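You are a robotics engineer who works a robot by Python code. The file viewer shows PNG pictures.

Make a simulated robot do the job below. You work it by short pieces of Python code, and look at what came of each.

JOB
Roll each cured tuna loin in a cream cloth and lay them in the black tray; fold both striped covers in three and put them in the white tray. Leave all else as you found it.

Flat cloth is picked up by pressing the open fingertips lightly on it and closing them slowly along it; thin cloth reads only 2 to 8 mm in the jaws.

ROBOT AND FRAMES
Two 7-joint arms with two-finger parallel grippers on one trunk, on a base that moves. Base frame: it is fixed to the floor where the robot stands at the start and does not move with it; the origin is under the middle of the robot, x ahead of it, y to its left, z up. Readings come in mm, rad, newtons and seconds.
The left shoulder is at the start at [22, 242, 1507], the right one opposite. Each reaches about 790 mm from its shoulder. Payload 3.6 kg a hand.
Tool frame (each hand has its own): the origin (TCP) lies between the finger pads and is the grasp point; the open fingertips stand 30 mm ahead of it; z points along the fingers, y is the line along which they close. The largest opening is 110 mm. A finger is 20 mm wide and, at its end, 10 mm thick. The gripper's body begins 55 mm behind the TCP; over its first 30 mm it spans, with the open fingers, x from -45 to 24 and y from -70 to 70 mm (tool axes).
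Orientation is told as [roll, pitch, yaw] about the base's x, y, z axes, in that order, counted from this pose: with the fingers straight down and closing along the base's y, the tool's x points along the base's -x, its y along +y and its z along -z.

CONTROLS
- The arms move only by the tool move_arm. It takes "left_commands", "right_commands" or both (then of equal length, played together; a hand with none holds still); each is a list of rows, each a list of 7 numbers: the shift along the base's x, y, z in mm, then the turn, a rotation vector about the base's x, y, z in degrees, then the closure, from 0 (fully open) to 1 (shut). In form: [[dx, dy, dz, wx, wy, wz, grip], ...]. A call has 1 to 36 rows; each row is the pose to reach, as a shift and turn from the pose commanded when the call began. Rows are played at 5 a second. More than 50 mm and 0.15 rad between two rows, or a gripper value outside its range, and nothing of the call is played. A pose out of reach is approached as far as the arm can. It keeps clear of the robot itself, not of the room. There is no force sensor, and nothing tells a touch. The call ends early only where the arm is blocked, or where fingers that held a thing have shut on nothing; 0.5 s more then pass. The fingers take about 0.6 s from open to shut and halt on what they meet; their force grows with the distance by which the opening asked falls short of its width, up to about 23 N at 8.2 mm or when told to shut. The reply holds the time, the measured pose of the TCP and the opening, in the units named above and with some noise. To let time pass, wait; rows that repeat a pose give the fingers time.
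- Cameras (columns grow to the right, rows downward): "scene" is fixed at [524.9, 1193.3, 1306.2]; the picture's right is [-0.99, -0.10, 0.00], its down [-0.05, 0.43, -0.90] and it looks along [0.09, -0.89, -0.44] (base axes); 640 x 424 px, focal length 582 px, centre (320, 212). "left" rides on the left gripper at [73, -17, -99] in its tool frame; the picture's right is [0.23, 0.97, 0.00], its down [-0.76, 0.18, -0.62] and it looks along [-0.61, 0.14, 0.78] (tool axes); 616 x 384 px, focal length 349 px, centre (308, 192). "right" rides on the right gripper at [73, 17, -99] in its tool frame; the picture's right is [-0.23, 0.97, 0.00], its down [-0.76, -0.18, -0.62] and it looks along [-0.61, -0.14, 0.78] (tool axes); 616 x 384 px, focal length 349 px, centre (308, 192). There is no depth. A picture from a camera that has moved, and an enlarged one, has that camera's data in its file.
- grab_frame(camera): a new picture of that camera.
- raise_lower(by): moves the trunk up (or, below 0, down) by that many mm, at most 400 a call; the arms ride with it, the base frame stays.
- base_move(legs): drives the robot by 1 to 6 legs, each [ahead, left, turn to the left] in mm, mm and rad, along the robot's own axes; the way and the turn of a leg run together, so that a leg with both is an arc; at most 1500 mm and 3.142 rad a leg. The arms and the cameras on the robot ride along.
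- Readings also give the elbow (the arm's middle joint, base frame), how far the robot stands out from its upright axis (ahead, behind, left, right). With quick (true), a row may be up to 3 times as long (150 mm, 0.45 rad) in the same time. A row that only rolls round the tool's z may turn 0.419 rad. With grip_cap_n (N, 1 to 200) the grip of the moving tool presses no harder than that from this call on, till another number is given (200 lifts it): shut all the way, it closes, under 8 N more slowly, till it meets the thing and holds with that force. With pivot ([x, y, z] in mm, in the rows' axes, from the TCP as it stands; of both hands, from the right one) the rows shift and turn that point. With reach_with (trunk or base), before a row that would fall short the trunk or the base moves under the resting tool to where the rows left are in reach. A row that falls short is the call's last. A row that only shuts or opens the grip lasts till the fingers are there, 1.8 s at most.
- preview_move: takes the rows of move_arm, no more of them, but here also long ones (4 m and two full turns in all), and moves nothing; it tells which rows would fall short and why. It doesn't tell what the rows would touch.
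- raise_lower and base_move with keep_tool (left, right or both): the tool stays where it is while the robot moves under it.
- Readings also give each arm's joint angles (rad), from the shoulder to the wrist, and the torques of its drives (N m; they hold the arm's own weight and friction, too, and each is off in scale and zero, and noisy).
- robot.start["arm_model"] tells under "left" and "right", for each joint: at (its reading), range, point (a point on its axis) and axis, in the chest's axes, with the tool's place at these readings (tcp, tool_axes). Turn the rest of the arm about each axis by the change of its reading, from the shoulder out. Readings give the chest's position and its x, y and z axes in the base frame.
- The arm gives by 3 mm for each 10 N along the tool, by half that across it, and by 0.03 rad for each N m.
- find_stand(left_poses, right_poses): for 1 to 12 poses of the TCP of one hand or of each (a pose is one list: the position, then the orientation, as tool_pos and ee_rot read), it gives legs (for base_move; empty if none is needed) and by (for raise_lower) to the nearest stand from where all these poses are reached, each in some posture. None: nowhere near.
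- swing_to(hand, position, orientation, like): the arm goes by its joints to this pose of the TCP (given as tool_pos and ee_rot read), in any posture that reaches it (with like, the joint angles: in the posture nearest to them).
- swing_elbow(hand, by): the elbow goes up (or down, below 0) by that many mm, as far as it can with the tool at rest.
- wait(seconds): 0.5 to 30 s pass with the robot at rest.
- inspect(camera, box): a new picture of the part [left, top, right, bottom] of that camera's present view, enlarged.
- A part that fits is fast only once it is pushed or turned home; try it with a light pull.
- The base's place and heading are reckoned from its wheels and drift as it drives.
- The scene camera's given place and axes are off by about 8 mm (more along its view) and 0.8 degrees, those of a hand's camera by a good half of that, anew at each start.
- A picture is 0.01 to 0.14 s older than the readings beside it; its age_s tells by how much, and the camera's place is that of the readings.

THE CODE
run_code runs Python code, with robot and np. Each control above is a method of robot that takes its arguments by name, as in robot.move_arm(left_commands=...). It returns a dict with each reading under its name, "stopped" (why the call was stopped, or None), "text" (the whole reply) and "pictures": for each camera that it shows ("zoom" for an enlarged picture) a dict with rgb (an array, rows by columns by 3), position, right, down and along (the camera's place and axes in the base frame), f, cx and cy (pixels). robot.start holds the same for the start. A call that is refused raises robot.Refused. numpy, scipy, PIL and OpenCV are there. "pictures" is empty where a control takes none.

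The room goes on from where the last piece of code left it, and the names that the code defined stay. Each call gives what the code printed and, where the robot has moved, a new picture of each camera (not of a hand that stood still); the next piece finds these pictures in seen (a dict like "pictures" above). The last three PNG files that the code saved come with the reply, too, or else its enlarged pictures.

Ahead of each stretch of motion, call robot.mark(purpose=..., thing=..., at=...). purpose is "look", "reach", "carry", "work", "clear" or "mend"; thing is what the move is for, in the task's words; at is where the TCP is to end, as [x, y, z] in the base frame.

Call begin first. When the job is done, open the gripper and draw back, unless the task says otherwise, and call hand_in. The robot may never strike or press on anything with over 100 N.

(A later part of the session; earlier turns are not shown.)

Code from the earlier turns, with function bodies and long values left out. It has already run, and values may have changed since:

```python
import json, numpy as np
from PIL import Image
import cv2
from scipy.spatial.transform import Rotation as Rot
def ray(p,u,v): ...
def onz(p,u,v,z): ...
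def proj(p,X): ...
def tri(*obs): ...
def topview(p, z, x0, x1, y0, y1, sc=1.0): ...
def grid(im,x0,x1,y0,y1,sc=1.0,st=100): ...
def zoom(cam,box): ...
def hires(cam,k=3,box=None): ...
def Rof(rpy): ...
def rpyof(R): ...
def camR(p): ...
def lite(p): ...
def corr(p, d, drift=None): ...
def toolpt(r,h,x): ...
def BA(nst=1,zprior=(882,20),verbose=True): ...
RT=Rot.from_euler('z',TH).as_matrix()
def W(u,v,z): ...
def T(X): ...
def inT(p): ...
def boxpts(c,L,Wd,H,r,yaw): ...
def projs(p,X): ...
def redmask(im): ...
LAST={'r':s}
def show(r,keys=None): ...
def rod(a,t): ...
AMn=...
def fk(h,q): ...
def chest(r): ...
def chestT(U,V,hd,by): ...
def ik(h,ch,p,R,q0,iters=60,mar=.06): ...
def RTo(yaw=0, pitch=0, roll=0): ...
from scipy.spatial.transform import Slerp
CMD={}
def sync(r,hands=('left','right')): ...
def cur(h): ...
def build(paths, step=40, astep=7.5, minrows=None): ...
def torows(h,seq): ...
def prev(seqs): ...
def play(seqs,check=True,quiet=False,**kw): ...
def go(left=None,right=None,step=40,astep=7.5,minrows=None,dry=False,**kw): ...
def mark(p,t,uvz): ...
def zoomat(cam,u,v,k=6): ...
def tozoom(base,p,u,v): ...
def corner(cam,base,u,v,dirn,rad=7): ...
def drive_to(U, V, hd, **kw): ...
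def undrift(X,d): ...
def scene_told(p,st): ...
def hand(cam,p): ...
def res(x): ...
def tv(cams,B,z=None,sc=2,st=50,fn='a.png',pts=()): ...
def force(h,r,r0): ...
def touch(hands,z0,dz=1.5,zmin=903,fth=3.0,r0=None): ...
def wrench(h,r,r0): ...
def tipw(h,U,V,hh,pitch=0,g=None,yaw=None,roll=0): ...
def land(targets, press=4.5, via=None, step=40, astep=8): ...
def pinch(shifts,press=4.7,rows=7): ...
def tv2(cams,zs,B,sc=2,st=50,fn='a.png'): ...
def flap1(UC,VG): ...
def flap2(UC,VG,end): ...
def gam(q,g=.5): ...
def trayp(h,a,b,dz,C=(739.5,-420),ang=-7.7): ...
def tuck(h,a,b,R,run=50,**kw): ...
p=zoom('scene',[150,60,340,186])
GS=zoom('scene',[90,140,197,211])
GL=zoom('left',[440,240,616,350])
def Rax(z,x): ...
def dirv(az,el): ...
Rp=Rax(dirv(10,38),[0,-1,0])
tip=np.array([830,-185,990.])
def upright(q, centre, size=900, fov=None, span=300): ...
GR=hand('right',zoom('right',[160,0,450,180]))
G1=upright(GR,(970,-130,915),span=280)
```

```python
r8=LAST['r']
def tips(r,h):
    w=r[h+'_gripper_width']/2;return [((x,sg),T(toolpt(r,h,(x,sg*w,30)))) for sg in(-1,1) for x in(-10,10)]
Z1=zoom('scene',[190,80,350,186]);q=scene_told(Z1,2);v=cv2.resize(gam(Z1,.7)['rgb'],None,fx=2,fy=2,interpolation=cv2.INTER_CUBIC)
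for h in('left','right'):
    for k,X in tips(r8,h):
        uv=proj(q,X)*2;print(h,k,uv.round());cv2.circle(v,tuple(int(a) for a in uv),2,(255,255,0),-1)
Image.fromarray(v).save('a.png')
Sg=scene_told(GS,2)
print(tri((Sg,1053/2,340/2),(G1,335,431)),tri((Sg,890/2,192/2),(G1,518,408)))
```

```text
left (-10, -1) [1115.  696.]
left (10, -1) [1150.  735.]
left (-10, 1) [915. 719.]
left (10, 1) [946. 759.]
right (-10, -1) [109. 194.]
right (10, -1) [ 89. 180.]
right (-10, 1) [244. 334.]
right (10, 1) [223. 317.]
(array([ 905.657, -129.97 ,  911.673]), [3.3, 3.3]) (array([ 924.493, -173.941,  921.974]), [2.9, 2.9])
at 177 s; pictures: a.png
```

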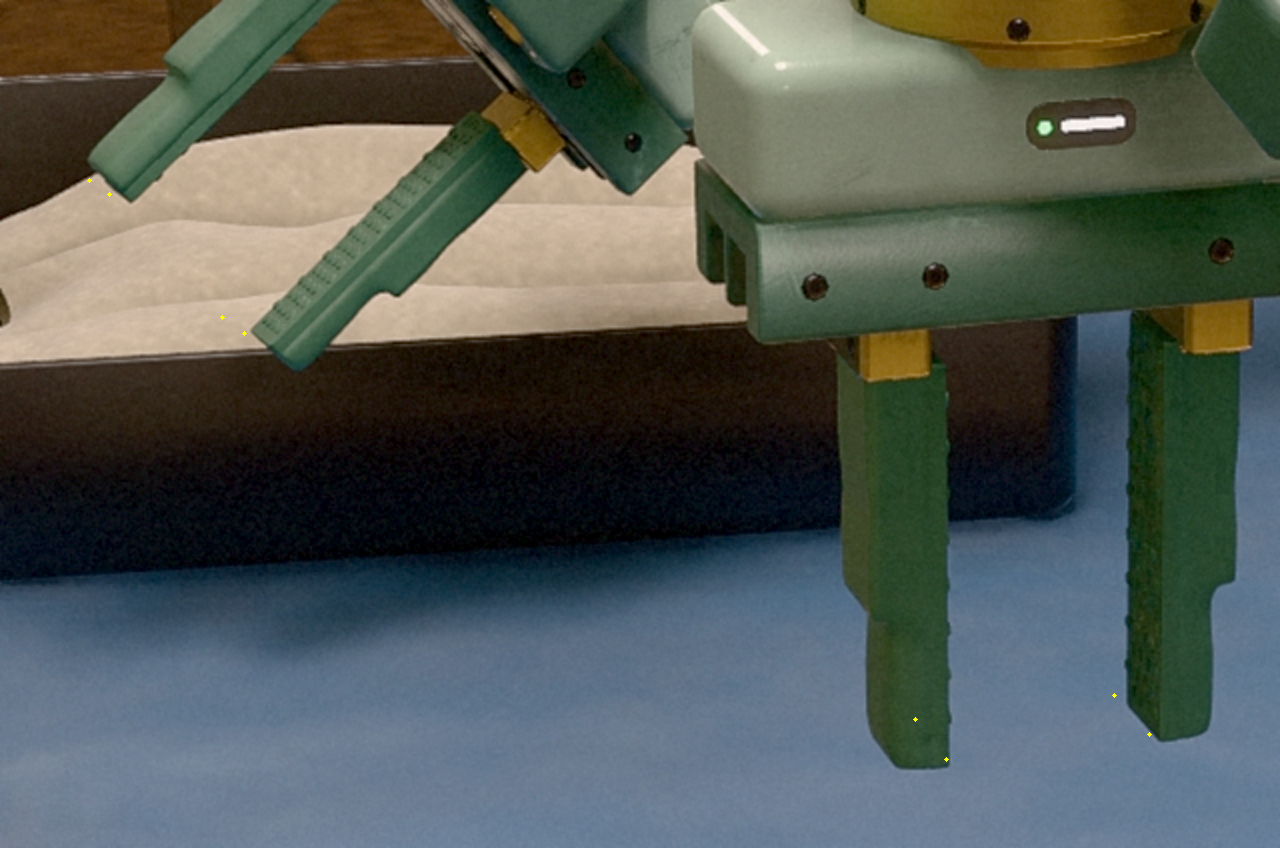

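```python
for n,a,b in [('A',(1053,340),(335,431)),('fold',(890,192),(518,408)),('edge w1 in',(897,321),(343,352)),('edge w1 out',(968,328),(341,391))]:
    print(n,tri((Sg,(a[0]-37)/2,(a[1]-18)/2),(G1,*b)))
print('bottom edge',onz(G1,480,517,884),onz(G1,550,533,884),onz(G1,415,500,886))
```

```text
A (array([ 908.586, -130.114,  912.911]), [0.4, 0.4])
fold (array([ 927.863, -173.962,  923.069]), [0.0, 0.0])
edge w1 in (array([ 930.819, -117.441,  923.337]), [0.4, 0.4])
edge w1 out (array([ 920.412, -124.244,  918.1  ]), [0.1, 0.1])
bottom edge [ 930.074 -162.457  884.   ] [ 933.098 -182.344  884.   ] [ 925.602 -144.061  886.   ]
at 177 s; pictures: none, as the robot has not moved
```

```python
sync(LAST['r'])
Rp=Rax(dirv(12,30),[0,-1,0])
def at(tip,R,g=None): return (np.array(tip,float)-30*R[:,2],R,g)
r=go(right=[at((890,-164,935),Rp,30),at((915,-158,925),Rp,30),at((943,-151,924),Rp,30)],step=[30,14,10])
p=zoom('scene',[110,110,270,216]);Image.fromarray(gam(p,.8)['rgb']).save('a.png')
```

```text
NOT PLAYED: right hand would fall short: row 3, 4, 5, 6, 7, 8 (row 3: the arm would meet the robot's body; short by 19.0 mm and 0.035 rad; another posture of the arm reaches the last pose; with reach_with the robot looks for a place from which the rows are in reach)
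Traceback (most recent call last):
  File "code66", line 5, in <module>
    r=go(right=[at((890,-164,935),Rp,30),at((915,-158,925),Rp,30),at((943,-151,924),Rp,30)],step=[30,14,10])
  File "code13", line 58, in go
    return play(seqs,**kw)
  File "code13", line 45, in play
    if 'every row is in reach' not in t: print('NOT PLAYED:',t);raise Exception('out of reach')
                                                                ^^^^^^^^^^^^^^^^^^^^^^^^^^^^^^^
Exception: out of reach
at 177 s; pictures: scene
```

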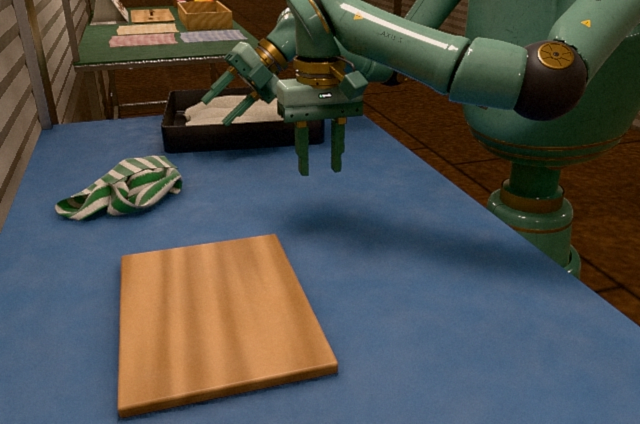

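```python
for az in(-5,5,12,25):
    for el in(30,35,40):
        Rp=Rax(dirv(az,el),[0,-1,0])
        sq=build({'right':[at((890,-160,935),Rp,30),at((915,-156,925),Rp,30),at((943,-151,924),Rp,30)]},[30,14,10])
        print(az,el,prev(sq)[:170])
r=LAST['r'];c,Rc=chest(r);ch=(T(c),RT.T@Rc)
def sols(h,ch,p,R,n=60,seed=0):
    rs=np.random.RandomState(seed);m=AMn[h];out=[]
    for i in range(n):
        q0=m['rng'][:,0]+rs.rand(7)*(m['rng'][:,1]-m['rng'][:,0]);q0[:4]=[rs.uniform(0,1.5),rs.uniform(0,1.2),rs.uniform(-1.5,.5),rs.uniform(.5,2)]
        q,e,el=ik(h,ch,p,R,q0)
        if e<1: out.append((q,el))
    return out
Rp=Rax(dirv(12,30),[0,-1,0])
for q,el in sorted(sols('right',ch,*at((943,-151,924),Rp)[:2],n=30),key=lambda a:a[0][4]): print(q.round(2),el.round())
```

```text
-5 30 every row is in reach
-5 35 every row is in reach
-5 40 every row is in reach
5 30 every row is in reach
5 35 every row is in reach
5 40 every row is in reach
12 30 right hand would fall short: row 3, 4, 5, 6, 7, 8 (row 3: the arm would meet the robot's body; short by 16.0 mm and 0.035 rad; another posture of the arm reaches the last
12 35 every row is in reach
12 40 every row is in reach
25 30 right hand would fall short: row 2, 3, 4, 5, 6, 7, 8 (row 2: the arm would meet the robot's body; short by 28.0 mm and 0.087 rad; another posture of the arm reaches the l
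25 35 right hand would fall short: row 2, 3, 4, 5, 6, 7, 8 (row 2: the arm would meet the robot's body; short by 19.0 mm and 0.052 rad; another posture of the arm reaches the l
25 40 right hand would fall short: row 3, 4, 5, 6 (row 3: the arm would meet the robot's body; short by 21.0 mm and 0.07 rad; another posture of the arm reaches the last pose; 
[ 0.85 -0.23  0.02  0.71  0.1  -0.52 -1.5 ] [ 475. -234. 1085.]
[ 0.89 -0.05 -0.49  0.71  0.2  -0.52 -1.05] [ 485. -275. 1088.]
[ 0.91 -0.01 -0.61  0.71  0.22 -0.51 -0.94] [ 488. -283. 1091.]
[ 0.94  0.02 -0.74  0.71  0.25 -0.51 -0.83] [ 492. -292. 1096.]
[ 0.96  0.05 -0.84  0.71  0.26 -0.5  -0.74] [ 496. -297. 1101.]
[ 1.04  0.1  -1.12  0.71  0.3  -0.48 -0.49] [ 506. -310. 1116.]
[ 1.06  0.11 -1.16  0.71  0.3  -0.48 -0.46] [ 507. -311. 1119.]
[ 1.34  0.1  -2.    0.71  0.33 -0.4   0.34] [ 535. -311. 1176.]
[ 1.16  0.13 -1.48  0.71  0.33 -0.45 -0.17] [ 519. -318. 1140.]
[ 1.33  0.11 -1.97  0.71  0.33 -0.41  0.3 ] [ 534. -312. 1174.]
[ 1.3   0.12 -1.88  0.71  0.33 -0.42  0.21] [ 532. -315. 1168.]
[ 1.21  0.13 -1.62  0.71  0.33 -0.44 -0.04] [ 524. -318. 1149.]
[ 1.25  0.13 -1.74  0.71  0.33 -0.43  0.07] [ 528. -317. 1158.]
[ 1.25  0.13 -1.72  0.71  0.33 -0.43  0.06] [ 527. -317. 1157.]
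[ 1.25  0.13 -1.73  0.71  0.34 -0.43  0.06] [ 527. -317. 1157.]
at 177 s; pictures: scene
```

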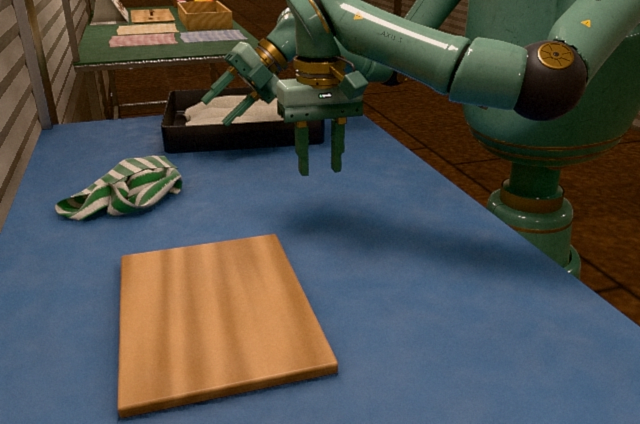

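```python
Rp=Rax(dirv(5,32),[0,-1,0])
r=go(right=[at((890,-157,935),Rp,30),at((915,-154,925),Rp,30),at((944,-151,924),Rp,30)],step=[30,14,10])
p=zoom('scene',[110,110,270,216]);Image.fromarray(gam(p,.8)['rgb']).save('a.png')
```

```text
t 179.4 stopped None
l: UVz[720.9, 130.5, 1009.6] rpyT[0.1, -0.1, -90.1] w37.8 elb[499.0, 306.0, 1135.0] q[1.03, 0.49, -0.88, 1.5, 1.86, -2.35, 0.06]
r: UVz[918.6, -153.6, 939.1] rpyT[-57.7, -2.4, 93.8] w30.1 elb[484.0, -247.0, 1094.0] q[0.89, -0.16, -0.3, 0.66, 2.76, 0.6, 1.87]
base UV [196. -59.] hd -0.023 chest [ 226.  -56. 1285.] trunk [-398.0, 365.0]
at 179 s; pictures: scene, right, a.png
```

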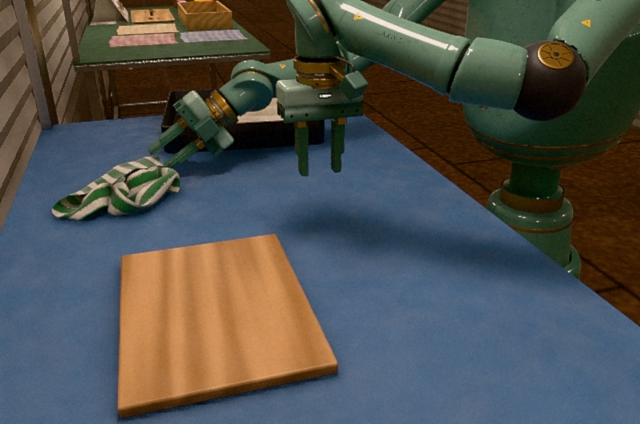

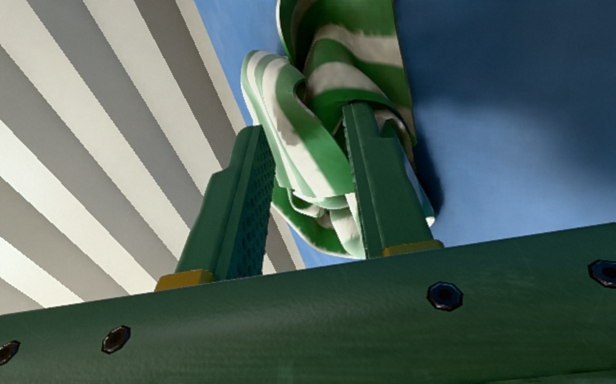

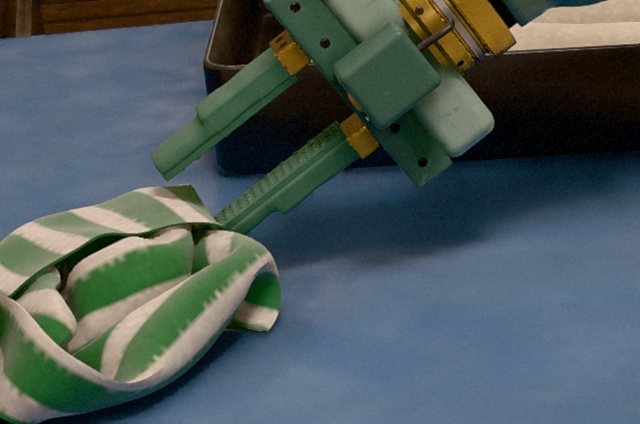

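```python
p=zoom('right',[200,60,440,230]);Image.fromarray(gam(p,.6)['rgb']).resize((1232,768),Image.LANCZOS).save('a.png')
p=zoom('scene',[120,130,227,201]);Image.fromarray(gam(p,.7)['rgb']).save('b.png')
```

```text
at 179 s; pictures: a.png, b.png
```

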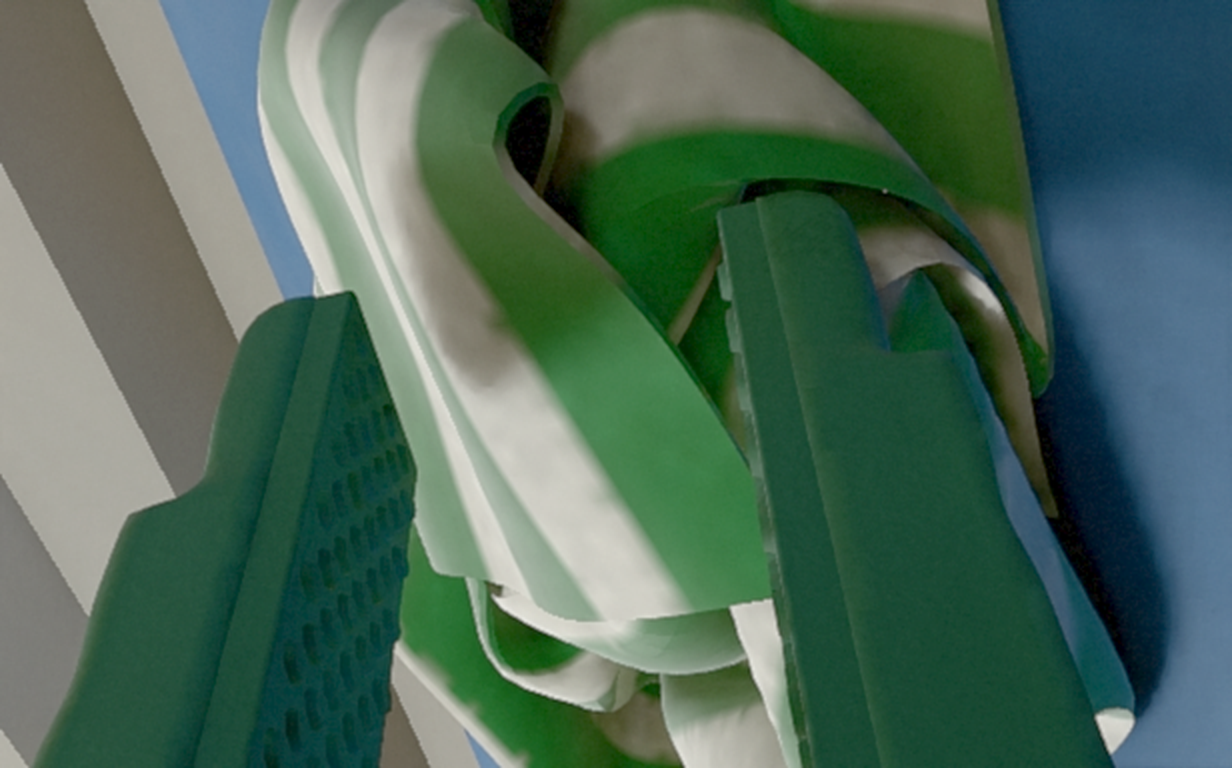

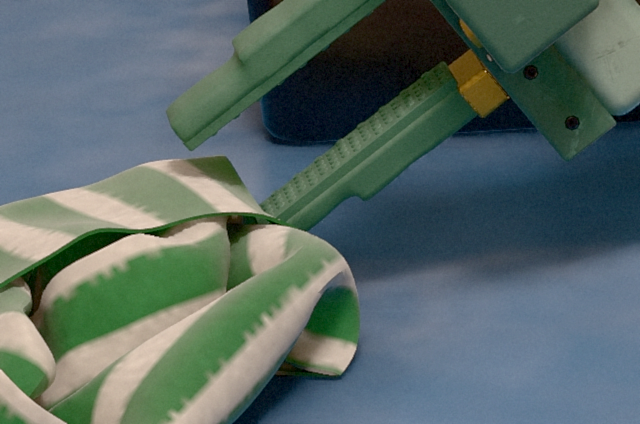

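```python
mark('work','green striped cover',(890,-140,1010))
r=go(right=[(cur('right')+[2,0,1],None,0)],minrows=[4],grip_cap_n=200,quiet=True);print(r['right_gripper_width'])
r=go(right=[(cur('right')+[-25,5,70],None,0)],step=20)
p=zoom('scene',[90,70,290,216]);Image.fromarray(gam(p,.8)['rgb']).save('a.png')
```

```text
1.9
t 182.5 stopped None
l: UVz[720.8, 130.4, 1009.7] rpyT[0.1, -0.1, -90.1] w37.8 elb[499.0, 306.0, 1135.0] q[1.03, 0.49, -0.88, 1.5, 1.87, -2.35, 0.06]
r: UVz[895.3, -148.4, 1010.3] rpyT[-58.0, -2.4, 93.7] w1.9 elb[466.0, -265.0, 1069.0] q[0.8, -0.09, -0.39, 1.12, 2.75, 0.99, 1.74]
base UV [196. -59.] hd -0.023 chest [ 226.  -56. 1285.] trunk [-398.0, 365.0]
at 183 s; pictures: scene, right, a.png
```

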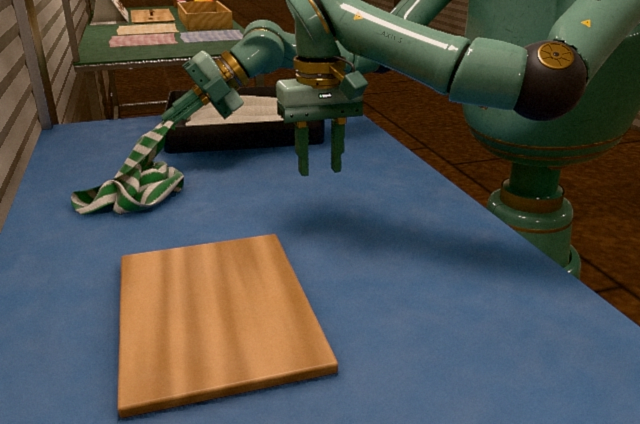

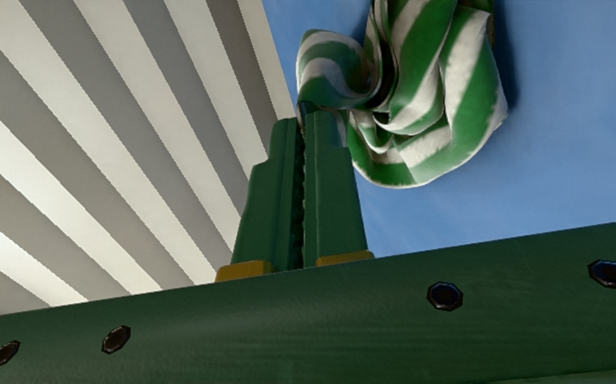

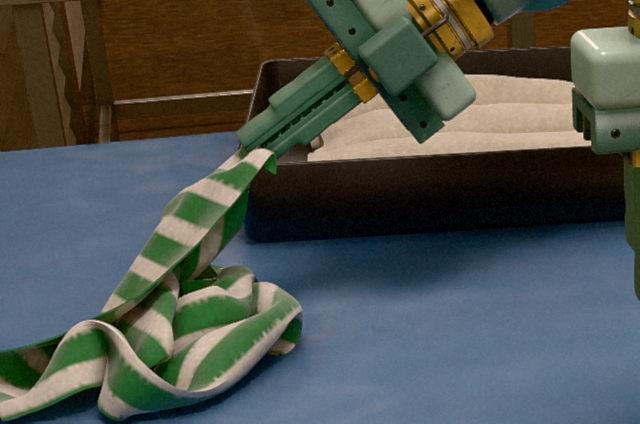

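```python
for az,el in[(5,20),(15,20),(5,32),(15,5),(30,20)]:
    Rq=Rax(dirv(az,el),[0,-1,0])
    sq=build({'right':[at((860,-125,1200),Rp),at((750,-90,1400),Rq)]},35);print(az,el,prev(sq)[:200])
```

```text
5 20 every row is in reach
15 20 every row is in reach
5 32 every row is in reach
15 5 every row is in reach
30 20 every row is in reach
at 183 s; pictures: scene
```

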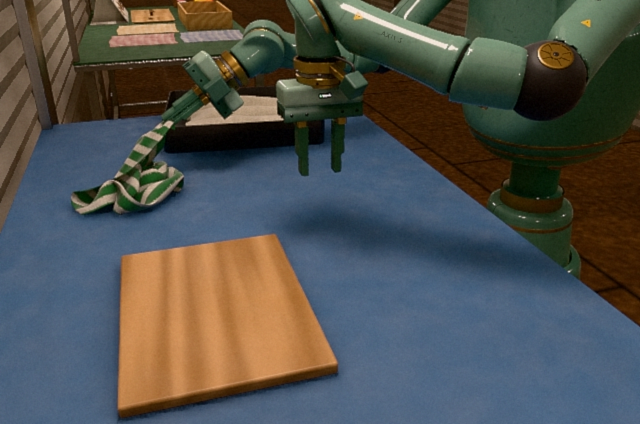

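```python
Rq=Rax(dirv(12,25),[0,-1,0])
Rl=Rax(dirv(-40,30),[np.cos(np.radians(50)),np.sin(np.radians(50)),0])
mark('work','green striped cover',(770,-80,1410))
r=go(right=[at((865,-120,1200),Rp),at((780,-75,1400),Rq)],left=[((680,140,1060),RTo(-100,-25),50),at((620,130,1110),Rl,60)],step=35,astep=8)
```

```text
t 186.4 stopped None
l: UVz[602.0, 147.5, 1124.4] rpyT[59.9, -0.3, -130.2] w58.9 elb[287.0, 443.0, 1110.0] q[0.08, 0.99, -0.06, 2.51, 1.28, -1.14, -1.06]
r: UVz[753.1, -80.7, 1412.7] rpyT[-64.8, -4.9, 99.8] w1.9 elb[549.0, -260.0, 1244.0] q[1.44, -0.1, -0.52, 1.69, 2.51, 2.32, 1.32]
base UV [196. -59.] hd -0.023 chest [ 226.  -56. 1285.] trunk [-398.0, 365.0]
at 186 s; pictures: scene, right, left
```

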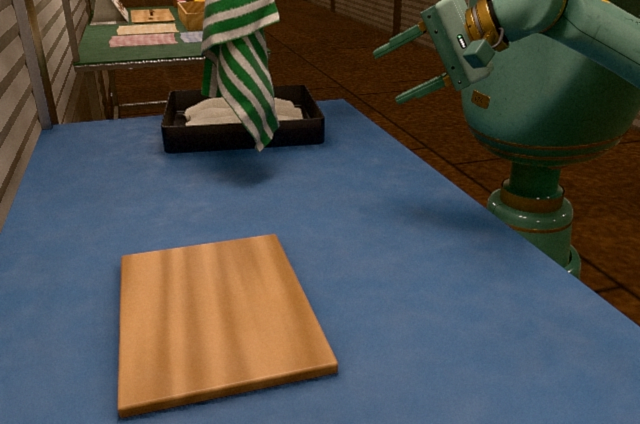

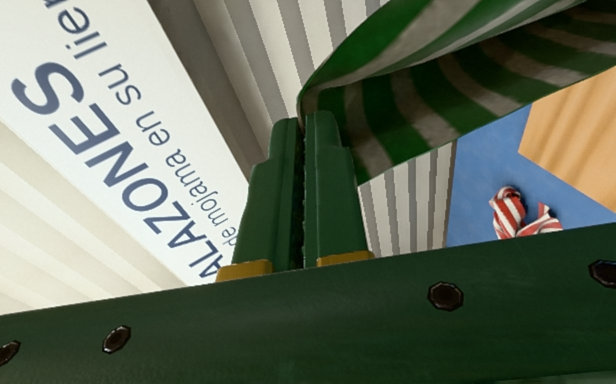

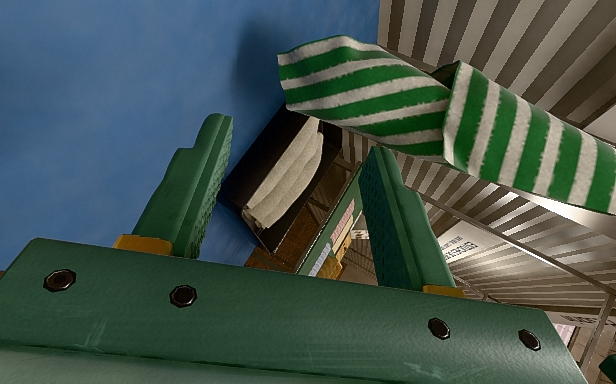

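```python
GS=zoom('scene',[130,0,370,159]);Sg=scene_told(GS,2)
GLz=hand('left',zoom('left',[260,0,616,222]))
G2=upright(GLz,(780,-75,1150),size=1000,span=620)
Image.fromarray(gam(GS,.8)['rgb']).resize((1280,848),Image.LANCZOS).save('a.png');Image.fromarray(gam(G2,.8)['rgb'][:,250:750]).save('b.png')
```

```text
at 189 s; pictures: a.png, b.png
```

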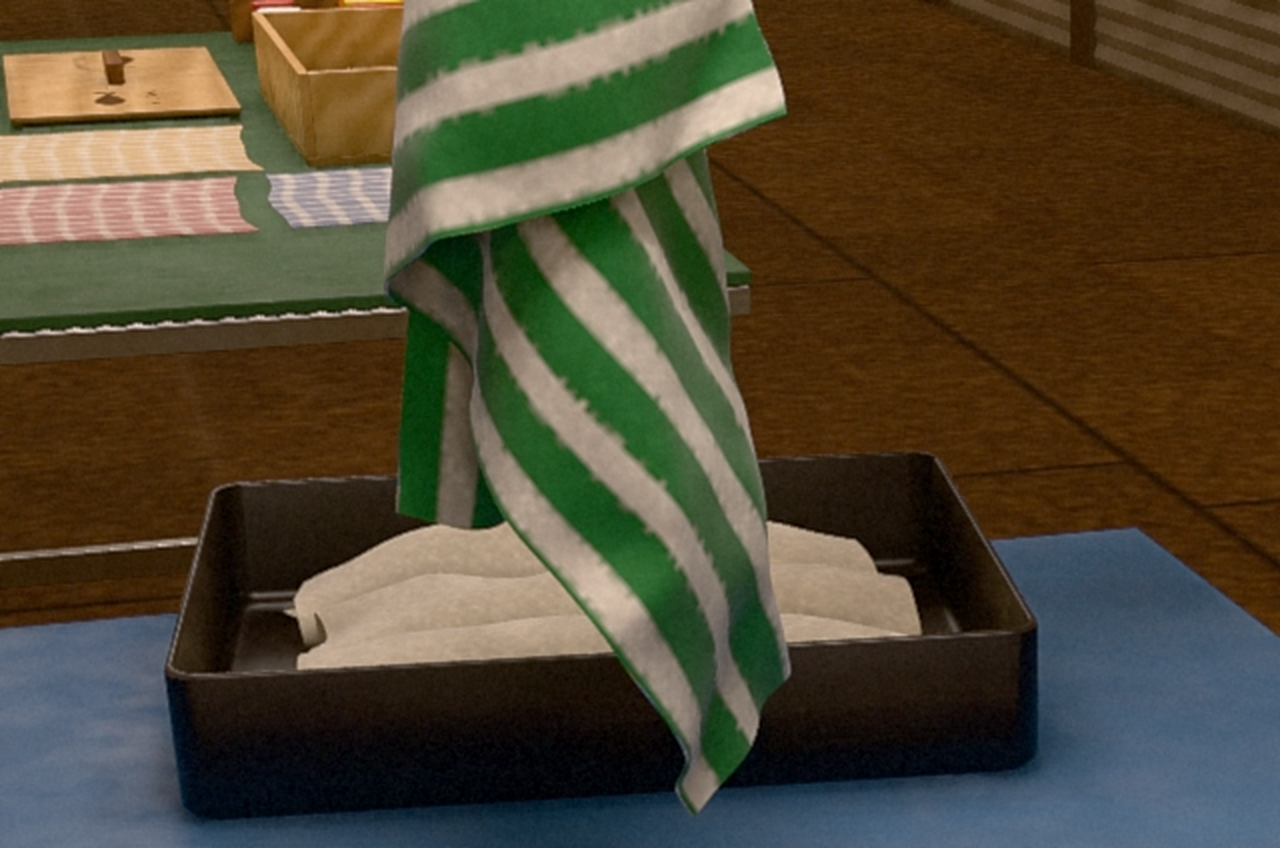

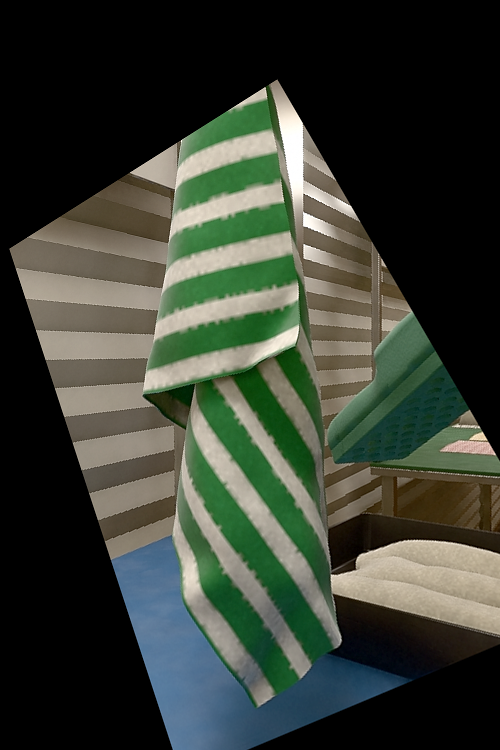

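```python
print('B',tri((Sg,787/2,115/2),(G2,548,346)));print('C',tri((Sg,696/2,812/2),(G2,507,708)));print('fold',tri((Sg,387/2,285/2),(G2,393,393)))
o,d=ray(Sg,397/2,512/2)
for V in(-80,-100,-120): print('D',o+d*(V-o[1])/d[1])
GS2=zoom('scene',[130,0,370,159]);GLz2=hand('left',zoom('left',[260,0,616,222]));G2b=upright(GLz2,(780,-75,1150),size=1000,span=620)
Image.fromarray(np.hstack([cv2.resize(gam(GS2,.8)['rgb'],(1280,848))[:750,300:900],gam(G2b,.8)['rgb'][:,250:750]])).save('a.png')
print(T(toolpt(LAST['r'],'right',(0,0,22))))
```

```text
B (array([ 732.169,  -42.243, 1165.491]), [1.7, 1.7])
C (array([766.934, -60.725, 949.197]), [1.4, 1.4])
fold (array([ 849.186,  -53.695, 1129.42 ]), [8.6, 8.6])
D [ 850.39   -80.    1047.946]
D [ 848.26  -100.    1042.896]
D [ 846.13  -120.    1037.847]
[ 772.617  -76.493 1403.368]
at 191 s; pictures: a.png
```

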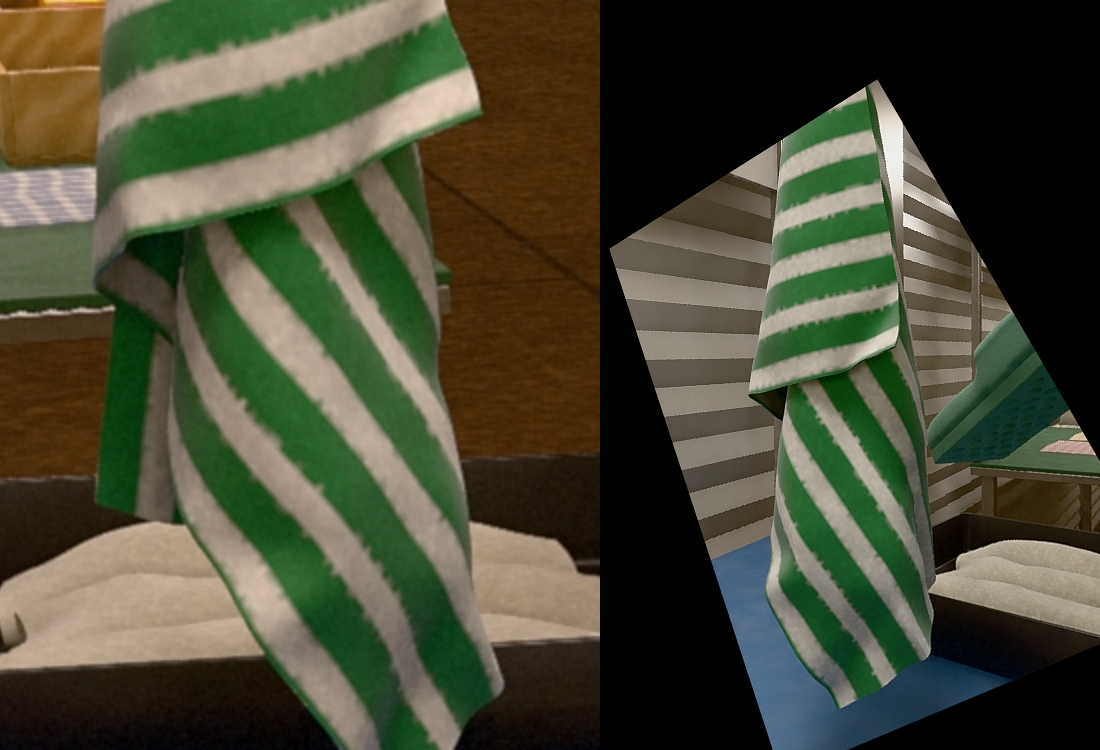

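```python
sync(LAST['r'],['left'])
Rb=Rax(dirv(-15,12),[0,0,-1])
mark('reach','green striped cover',(725,-36,1182))
r=go(left=[at((680,-22,1190),Rb,40)],astep=8.2)
```

```text
NOT PLAYED: left hand would fall short: row 1, 2, 3, 4, 5, 6, 7, 8, 9, 10, 11, 12, 13 (row 1: joint 4 at its end (1 is at the shoulder); short by 14.0 mm and 0.14 rad; another posture of the arm reaches the last pose; with reach_with the robot looks for a place from which the rows are in reach)
Traceback (most recent call last):
  File "code75", line 5, in <module>
    r=go(left=[at((680,-22,1190),Rb,40)],astep=8.2)
  File "code13", line 58, in go
    return play(seqs,**kw)
  File "code13", line 45, in play
    if 'every row is in reach' not in t: print('NOT PLAYED:',t);raise Exception('out of reach')
                                                                ^^^^^^^^^^^^^^^^^^^^^^^^^^^^^^^
Exception: out of reach
at 191 s; pictures: scene
```

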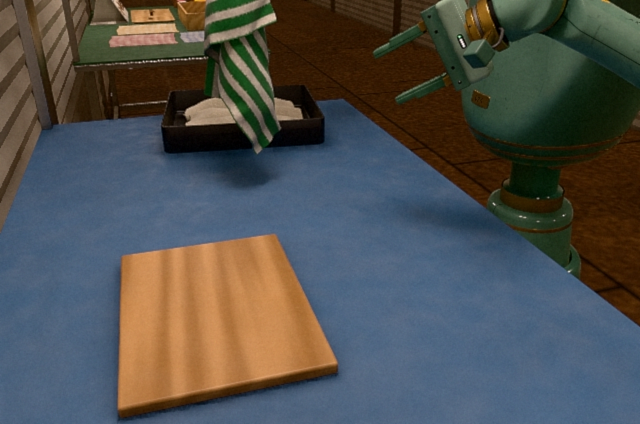

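```python
def slerp(Ra,Rb,t): return Slerp([0,1],Rot.from_matrix([Ra,Rb]))(t).as_matrix()
R0l=CMD['left'][1]
for az in(-15,-25):
  for tipv,t in[((680,60,1130),.2),((690,40,1150),.35),((700,70,1140),.4)]:
    Rb=Rax(dirv(az,12),[0,0,-1])
    sq=build({'left':[at(tipv,slerp(R0l,Rb,t),50),at((682,-20,1188),Rb,40)]},40,8.2);print(az,tipv,len(sq['left']),prev(sq)[:260])
```

```text
-15 (680, 60, 1130) 13 every row is in reach
-15 (690, 40, 1150) 14 every row is in reach
-15 (700, 70, 1140) 13 every row is in reach
-25 (680, 60, 1130) 13 every row is in reach
-25 (690, 40, 1150) 13 every row is in reach
-25 (700, 70, 1140) 13 every row is in reach
at 191 s; pictures: scene
```

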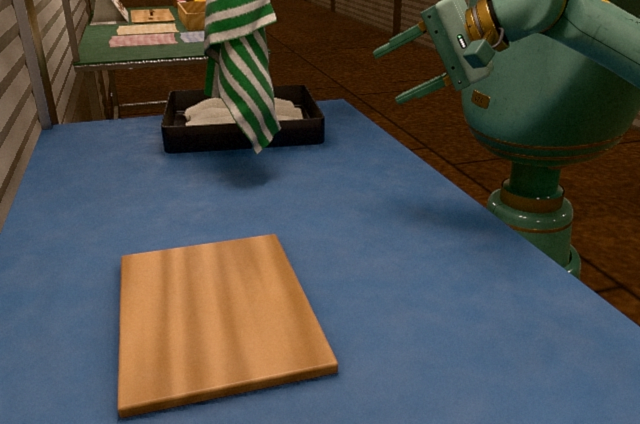

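```python
Rb=Rax(dirv(-15,12),[0,0,-1])
r=go(left=[at((680,60,1130),slerp(R0l,Rb,.2),50),at((684,-22,1188),Rb,40)],astep=8.2)
GS=zoom('scene',[200,0,360,106]);Sg=scene_told(GS,2);Lz=zoom('left',[150,0,460,193]);GLz=hand('left',Lz)
Image.fromarray(gam(GS,.8)['rgb']).save('a.png');Image.fromarray(gam(Lz,.8)['rgb']).save('b.png')
for k,X in tips(LAST['r'],'left'): print(k,proj(Sg,X).round(),proj(GLz,X).round())
```

```text
t 194.0 stopped None
l: UVz[654.2, -14.7, 1195.1] rpyT[-0.7, -77.5, -14.1] w41.0 elb[350.0, 126.0, 992.0] q[0.33, -0.13, -0.57, 2.4, 0.15, -1.62, 0.67]
r: UVz[752.7, -80.9, 1412.4] rpyT[-64.8, -4.9, 99.8] w1.9 elb[549.0, -260.0, 1244.0] q[1.44, -0.1, -0.52, 1.7, 2.51, 2.32, 1.32]
base UV [196. -59.] hd -0.023 chest [ 226.  -56. 1285.] trunk [-398.0, 365.0]
(-10, -1) [440. -14.] [201. 322.]
(10, -1) [452.  39.] [213. 244.]
(-10, 1) [444.  -3.] [376. 356.]
(10, 1) [456.  53.] [402. 283.]
at 194 s; pictures: scene, left, a.png, b.png
```

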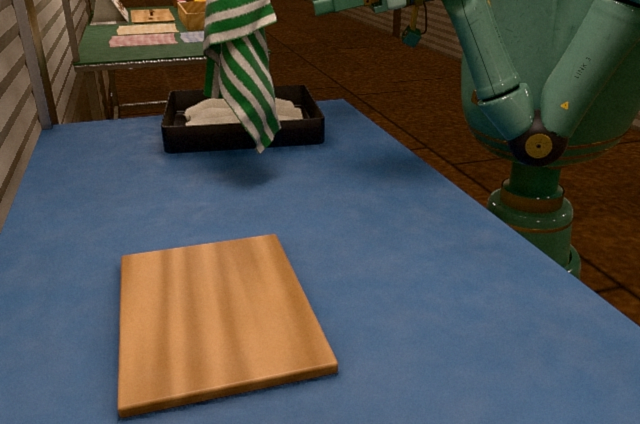

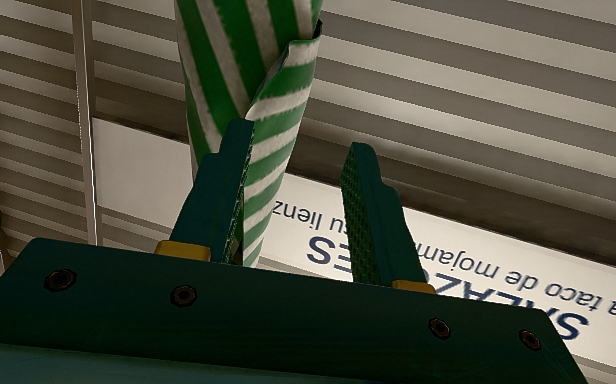

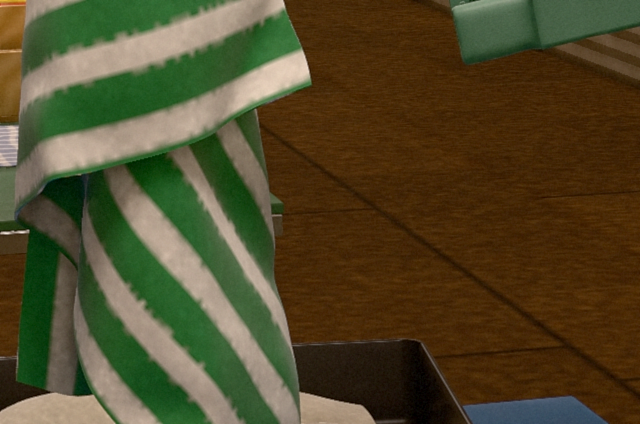

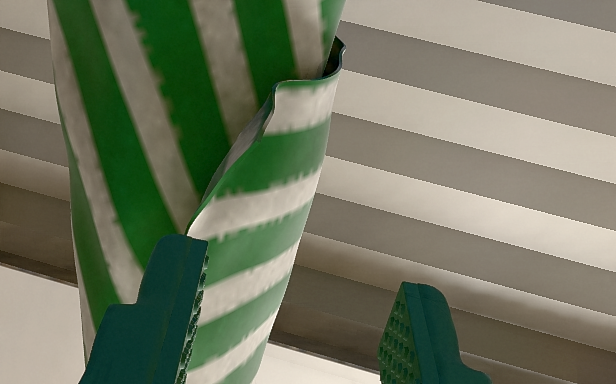

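```python
for n,a,b in [('B',(311,84),(275,85)),('w/g',(303,50),(264,135)),('g/w',(287,12),(214,196)),('bottom',(225,122),(338,72))]:
    print(n,tri((Sg,a[0]-5,a[1]-6),(GLz,*b)))
```

```text
B (array([ 732.638,  -50.356, 1157.874]), [8.0, 8.0])
w/g (array([ 735.545,  -51.367, 1170.922]), [7.6, 7.6])
g/w (array([ 738.426,  -63.041, 1187.8  ]), [3.6, 3.6])
bottom (array([ 768.913,  -40.513, 1149.431]), [5.3, 5.3])
at 194 s; pictures: none, as the robot has not moved
```

```python
GS=zoom('scene',[200,0,360,106]);Sg=scene_told(GS,2);Lz=zoom('left',[200,10,360,150]);GLz=hand('left',Lz)
v=cv2.resize(gam(Lz,.7)['rgb'],None,fx=2,fy=2,interpolation=cv2.INTER_CUBIC)
for a,col in [((311,84),(255,0,0)),((303,50),(0,0,255)),((225,122),(255,255,0))]:
    o,d=ray(Sg,a[0]-5,a[1]-6)
    for V in range(-80,-10,10):
        X=o+d*(V-o[1])/d[1];uv=proj(GLz,X)*2;cv2.circle(v,tuple(int(k) for k in uv),3,col,-1)
        if col==(255,0,0): cv2.putText(v,str(V),tuple(int(k) for k in uv+[4,-4]),0,.5,col,1)
Image.fromarray(v).save('a.png');Image.fromarray(gam(GS,.8)['rgb']).save('b.png')
```

```text
at 195 s; pictures: a.png, b.png
```

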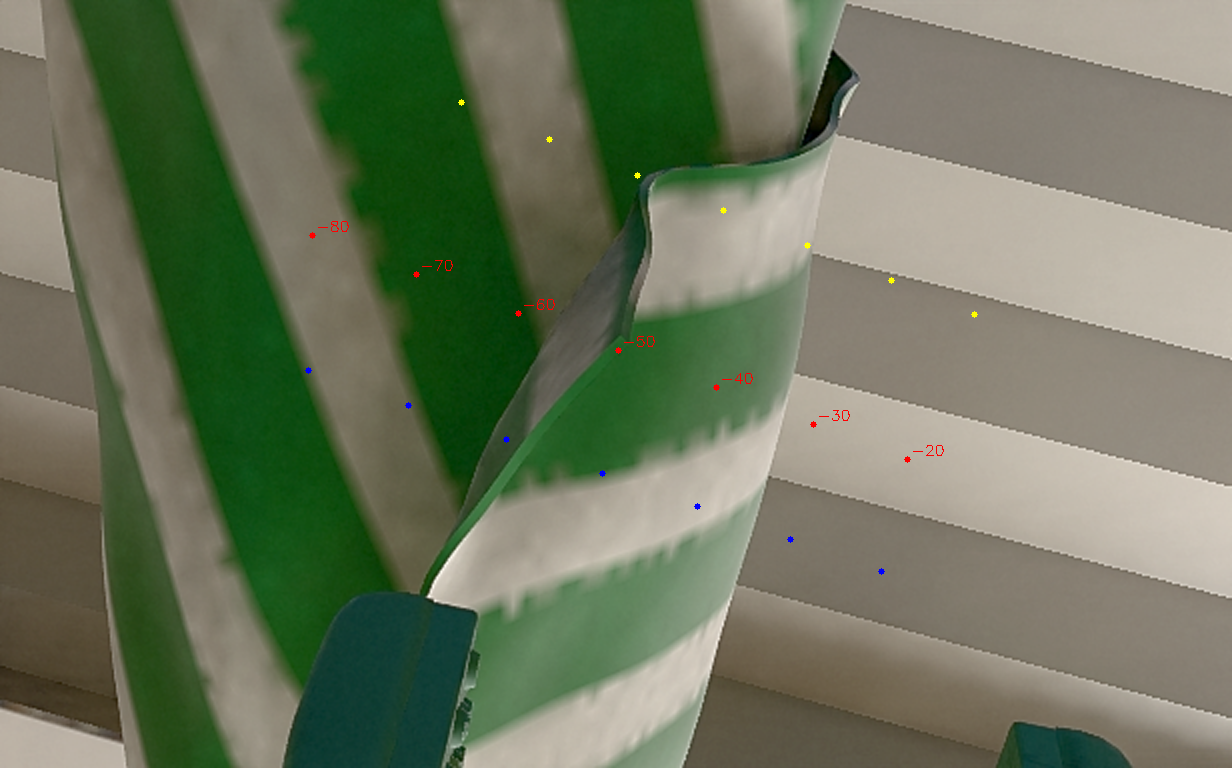

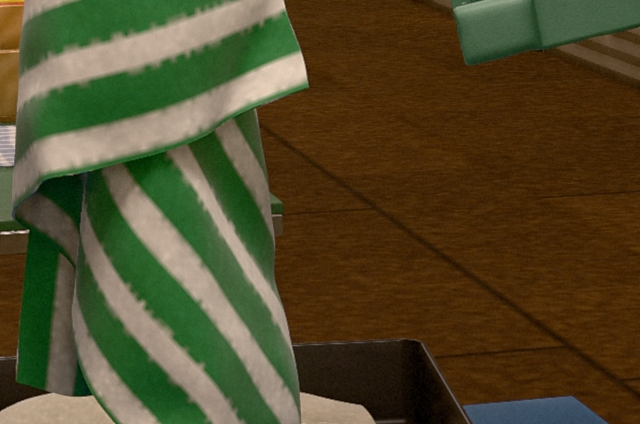

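```python
Rb=Rax(dirv(-8,14),[0,0,-1])
r=go(left=[at((718,-49,1182),Rb,40),at((755,-56,1174),Rb,40)],step=[22,14],quiet=True)
Lz=zoom('left',[150,20,460,213]);Image.fromarray(gam(Lz,.7)['rgb']).save('a.png')
GS=zoom('scene',[200,0,360,106]);Image.fromarray(gam(GS,.8)['rgb']).save('b.png')
```

```text
at 197 s; pictures: scene, left, a.png, b.png
```

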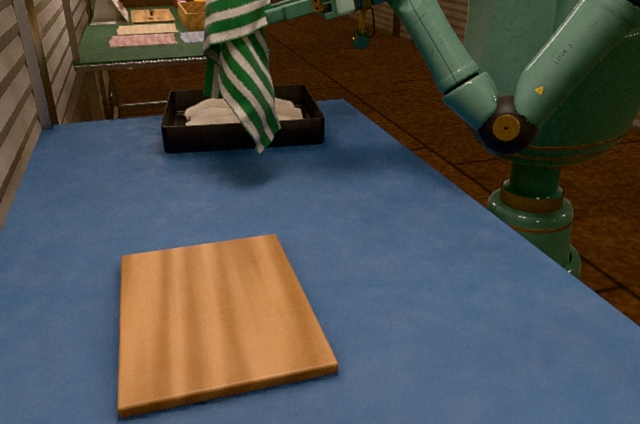

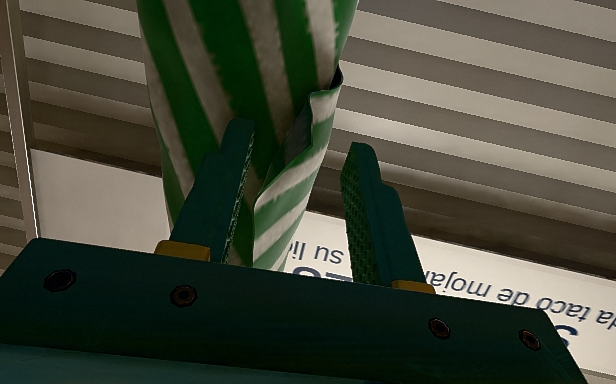

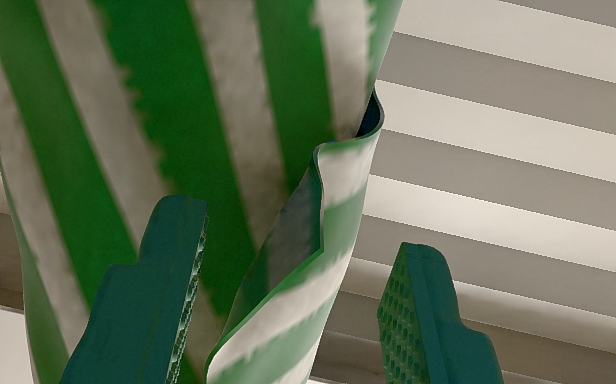

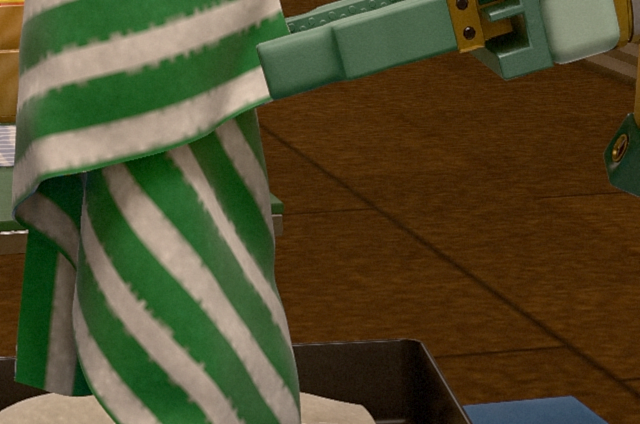

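```python
r=go(left=[(None,None,0)],minrows=[3],grip_cap_n=200)
def Rpitch(R,p): return Rot.from_euler('y',p,degrees=True).as_matrix()@R
def RrH(inw,p,roll=0): # right hand holding along the edge: leaning inward by inw, pitched by p, rolled about its own axis
    a=np.radians(inw);R=Rax([0,np.sin(a),-np.cos(a)],[0,-np.cos(a),-np.sin(a)])
    return Rpitch(R@Rot.from_euler('z',roll,degrees=True).as_matrix(),p)
VC=-20
def pair(U,z,pl,inw,pr,roll=0,half=113): return at((U,VC+half,z),RTo(-90,pl)),at((U,VC-half,z),RrH(inw,pr,roll))
W1=[pair(810,1325,-50,45,-40)]
W2=W1+[pair(800,1265,-45,45,-35),pair(650,1130,-28,40,-20),pair(505,1010,-8,35,-5),pair(540,1030,0,35,0,20),pair(610,990,10,35,3,50),pair(655,905,20,35,5,80)]
for w in(W1,W2):
    sq=build({'left':[a for a,b in w],'right':[b for a,b in w]},35,8);print(len(sq['left']),prev(sq)[:600])
print(RrH(35,5,80).round(2))
```

```text
t 198.8 stopped None
l: UVz[723.9, -52.8, 1181.6] rpyT[1.1, -75.6, -9.2] w1.9 elb[407.0, 120.0, 1019.0] q[0.53, -0.14, -0.64, 2.05, 0.01, -1.57, 0.9]
r: UVz[752.6, -81.3, 1412.0] rpyT[-64.8, -4.9, 99.8] w1.9 elb[549.0, -260.0, 1244.0] q[1.44, -0.1, -0.52, 1.7, 2.51, 2.32, 1.32]
base UV [196. -59.] hd -0.023 chest [ 226.  -57. 1284.] trunk [-398.0, 365.0]
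12 every row is in reach
37 every row is in reach
[[-0.99 -0.12 -0.07]
 [-0.14  0.81  0.57]
 [-0.01  0.58 -0.82]]
at 199 s; pictures: scene, left
```

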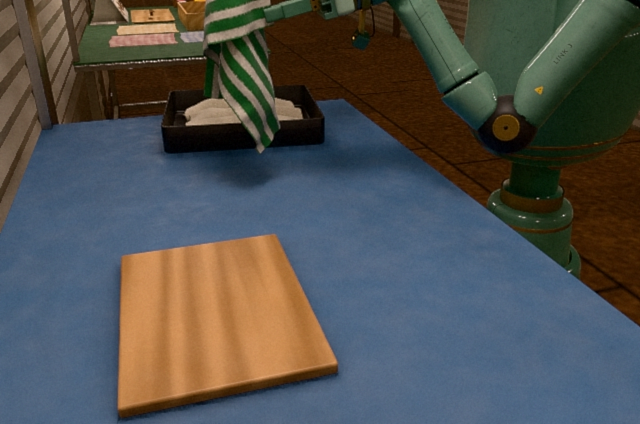

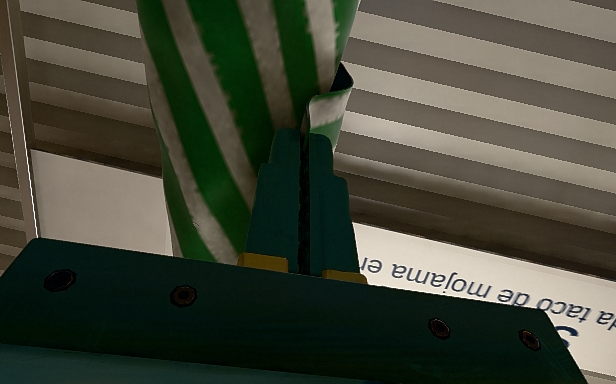

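```python
def go2(w,**kw): return go(left=[a for a,b in w],right=[b for a,b in w],**kw)
mark('work','green striped cover',(790,93,1345))
r=go2([pair(810,1325,-50,45,-40,half=111)],step=22,astep=7)
```

```text
t 202.3 stopped None
l: UVz[784.9, 90.3, 1344.2] rpyT[50.0, 0.4, -89.7] w1.9 elb[549.0, 140.0, 1196.0] q[1.27, -0.1, -0.18, 1.7, 1.16, -2.8, -0.16]
r: UVz[795.8, -153.3, 1341.3] rpyT[-49.8, -33.1, 122.4] w1.9 elb[541.0, -250.0, 1211.0] q[1.31, -0.2, 0.18, 1.41, 2.74, 2.49, 0.74]
base UV [196. -59.] hd -0.023 chest [ 226.  -57. 1285.] trunk [-398.0, 365.0]
at 202 s; pictures: scene, right, left
```

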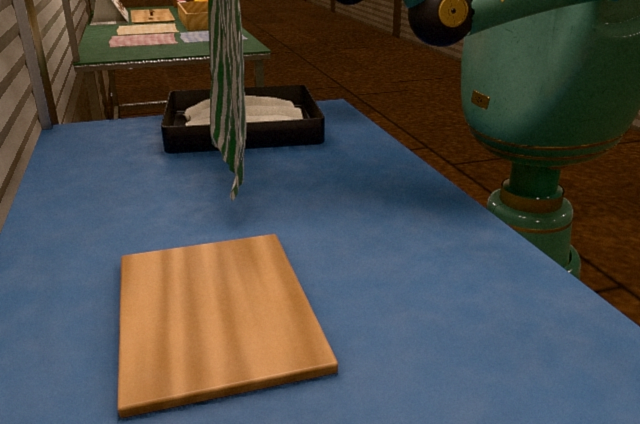

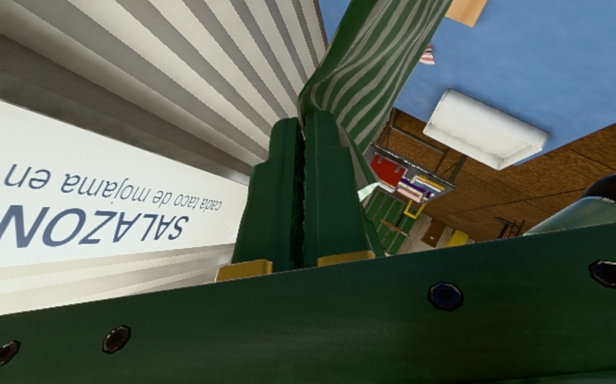

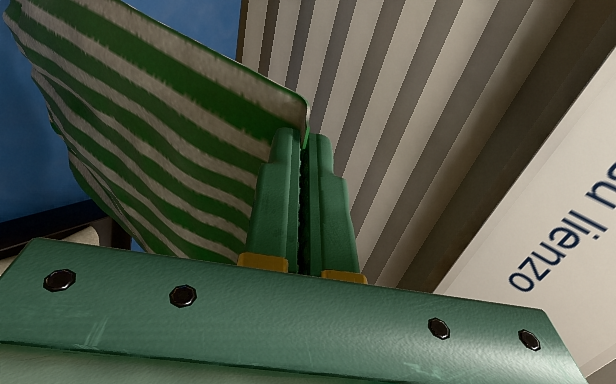

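```python
WT=zoom('right',[410,70,570,180]);Wt=hand('right',WT);Image.fromarray(WT['rgb']).save('b.png')
GS=zoom('scene',[130,60,350,206]);Sg=scene_told(GS,2);Image.fromarray(gam(GS,.8)['rgb']).save('a.png')
Rz=zoom('right',[280,0,480,260]);Image.fromarray(gam(Rz,.7)['rgb']).save('c.png')
```

```text
at 205 s; pictures: b.png, a.png, c.png
```

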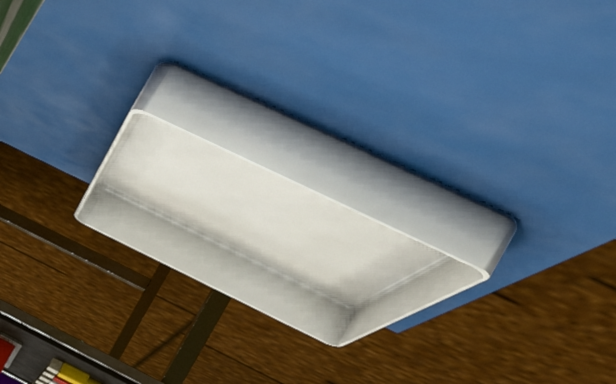

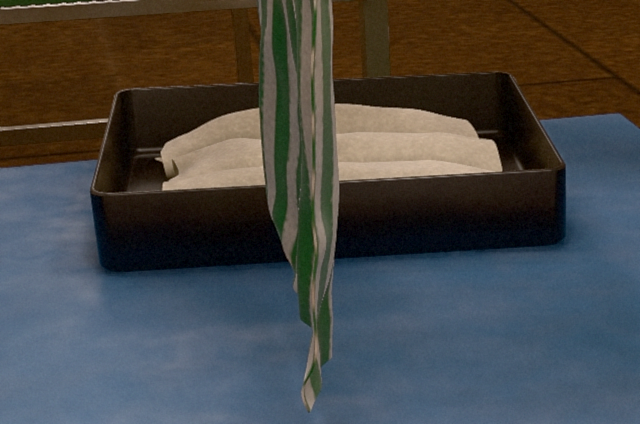

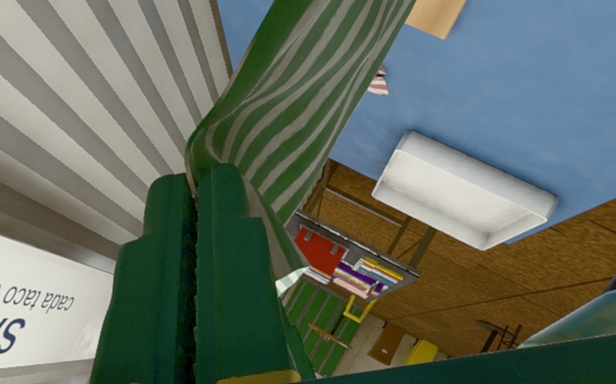

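```python
print('bottom',[onz(Wt,u,v,883).round() for u,v in[(160,61),(519,220)]])
for hh in(60,70): print('rim',hh,[onz(Wt,u,v,883+hh).round() for u,v in[(134,108),(491,276),(338,348),(74,216)]])
print('table corner',onz(Wt,396,332,883))
for (u,v),V in[((309,411),100),((268,215),-145),((295,290),-50)]:
    o,d=ray(Sg,u-4,v-4);print(o+d*(V-o[1])/d[1])
```

```text
bottom [array([781., 769., 883.]), array([486., 757., 883.])]
rim 60 [array([780., 731., 943.]), array([492., 728., 943.]), array([ 489., 1055.,  943.]), array([ 781., 1056.,  943.])]
rim 70 [array([780., 706., 953.]), array([499., 703., 953.]), array([ 496., 1022.,  953.]), array([ 780., 1023.,  953.])]
table corner [ 434.934 1113.368  883.   ]
[839.863 100.    937.581]
[ 820.524 -145.     962.594]
[820.879 -50.    946.669]
at 205 s; pictures: none, as the robot has not moved
```

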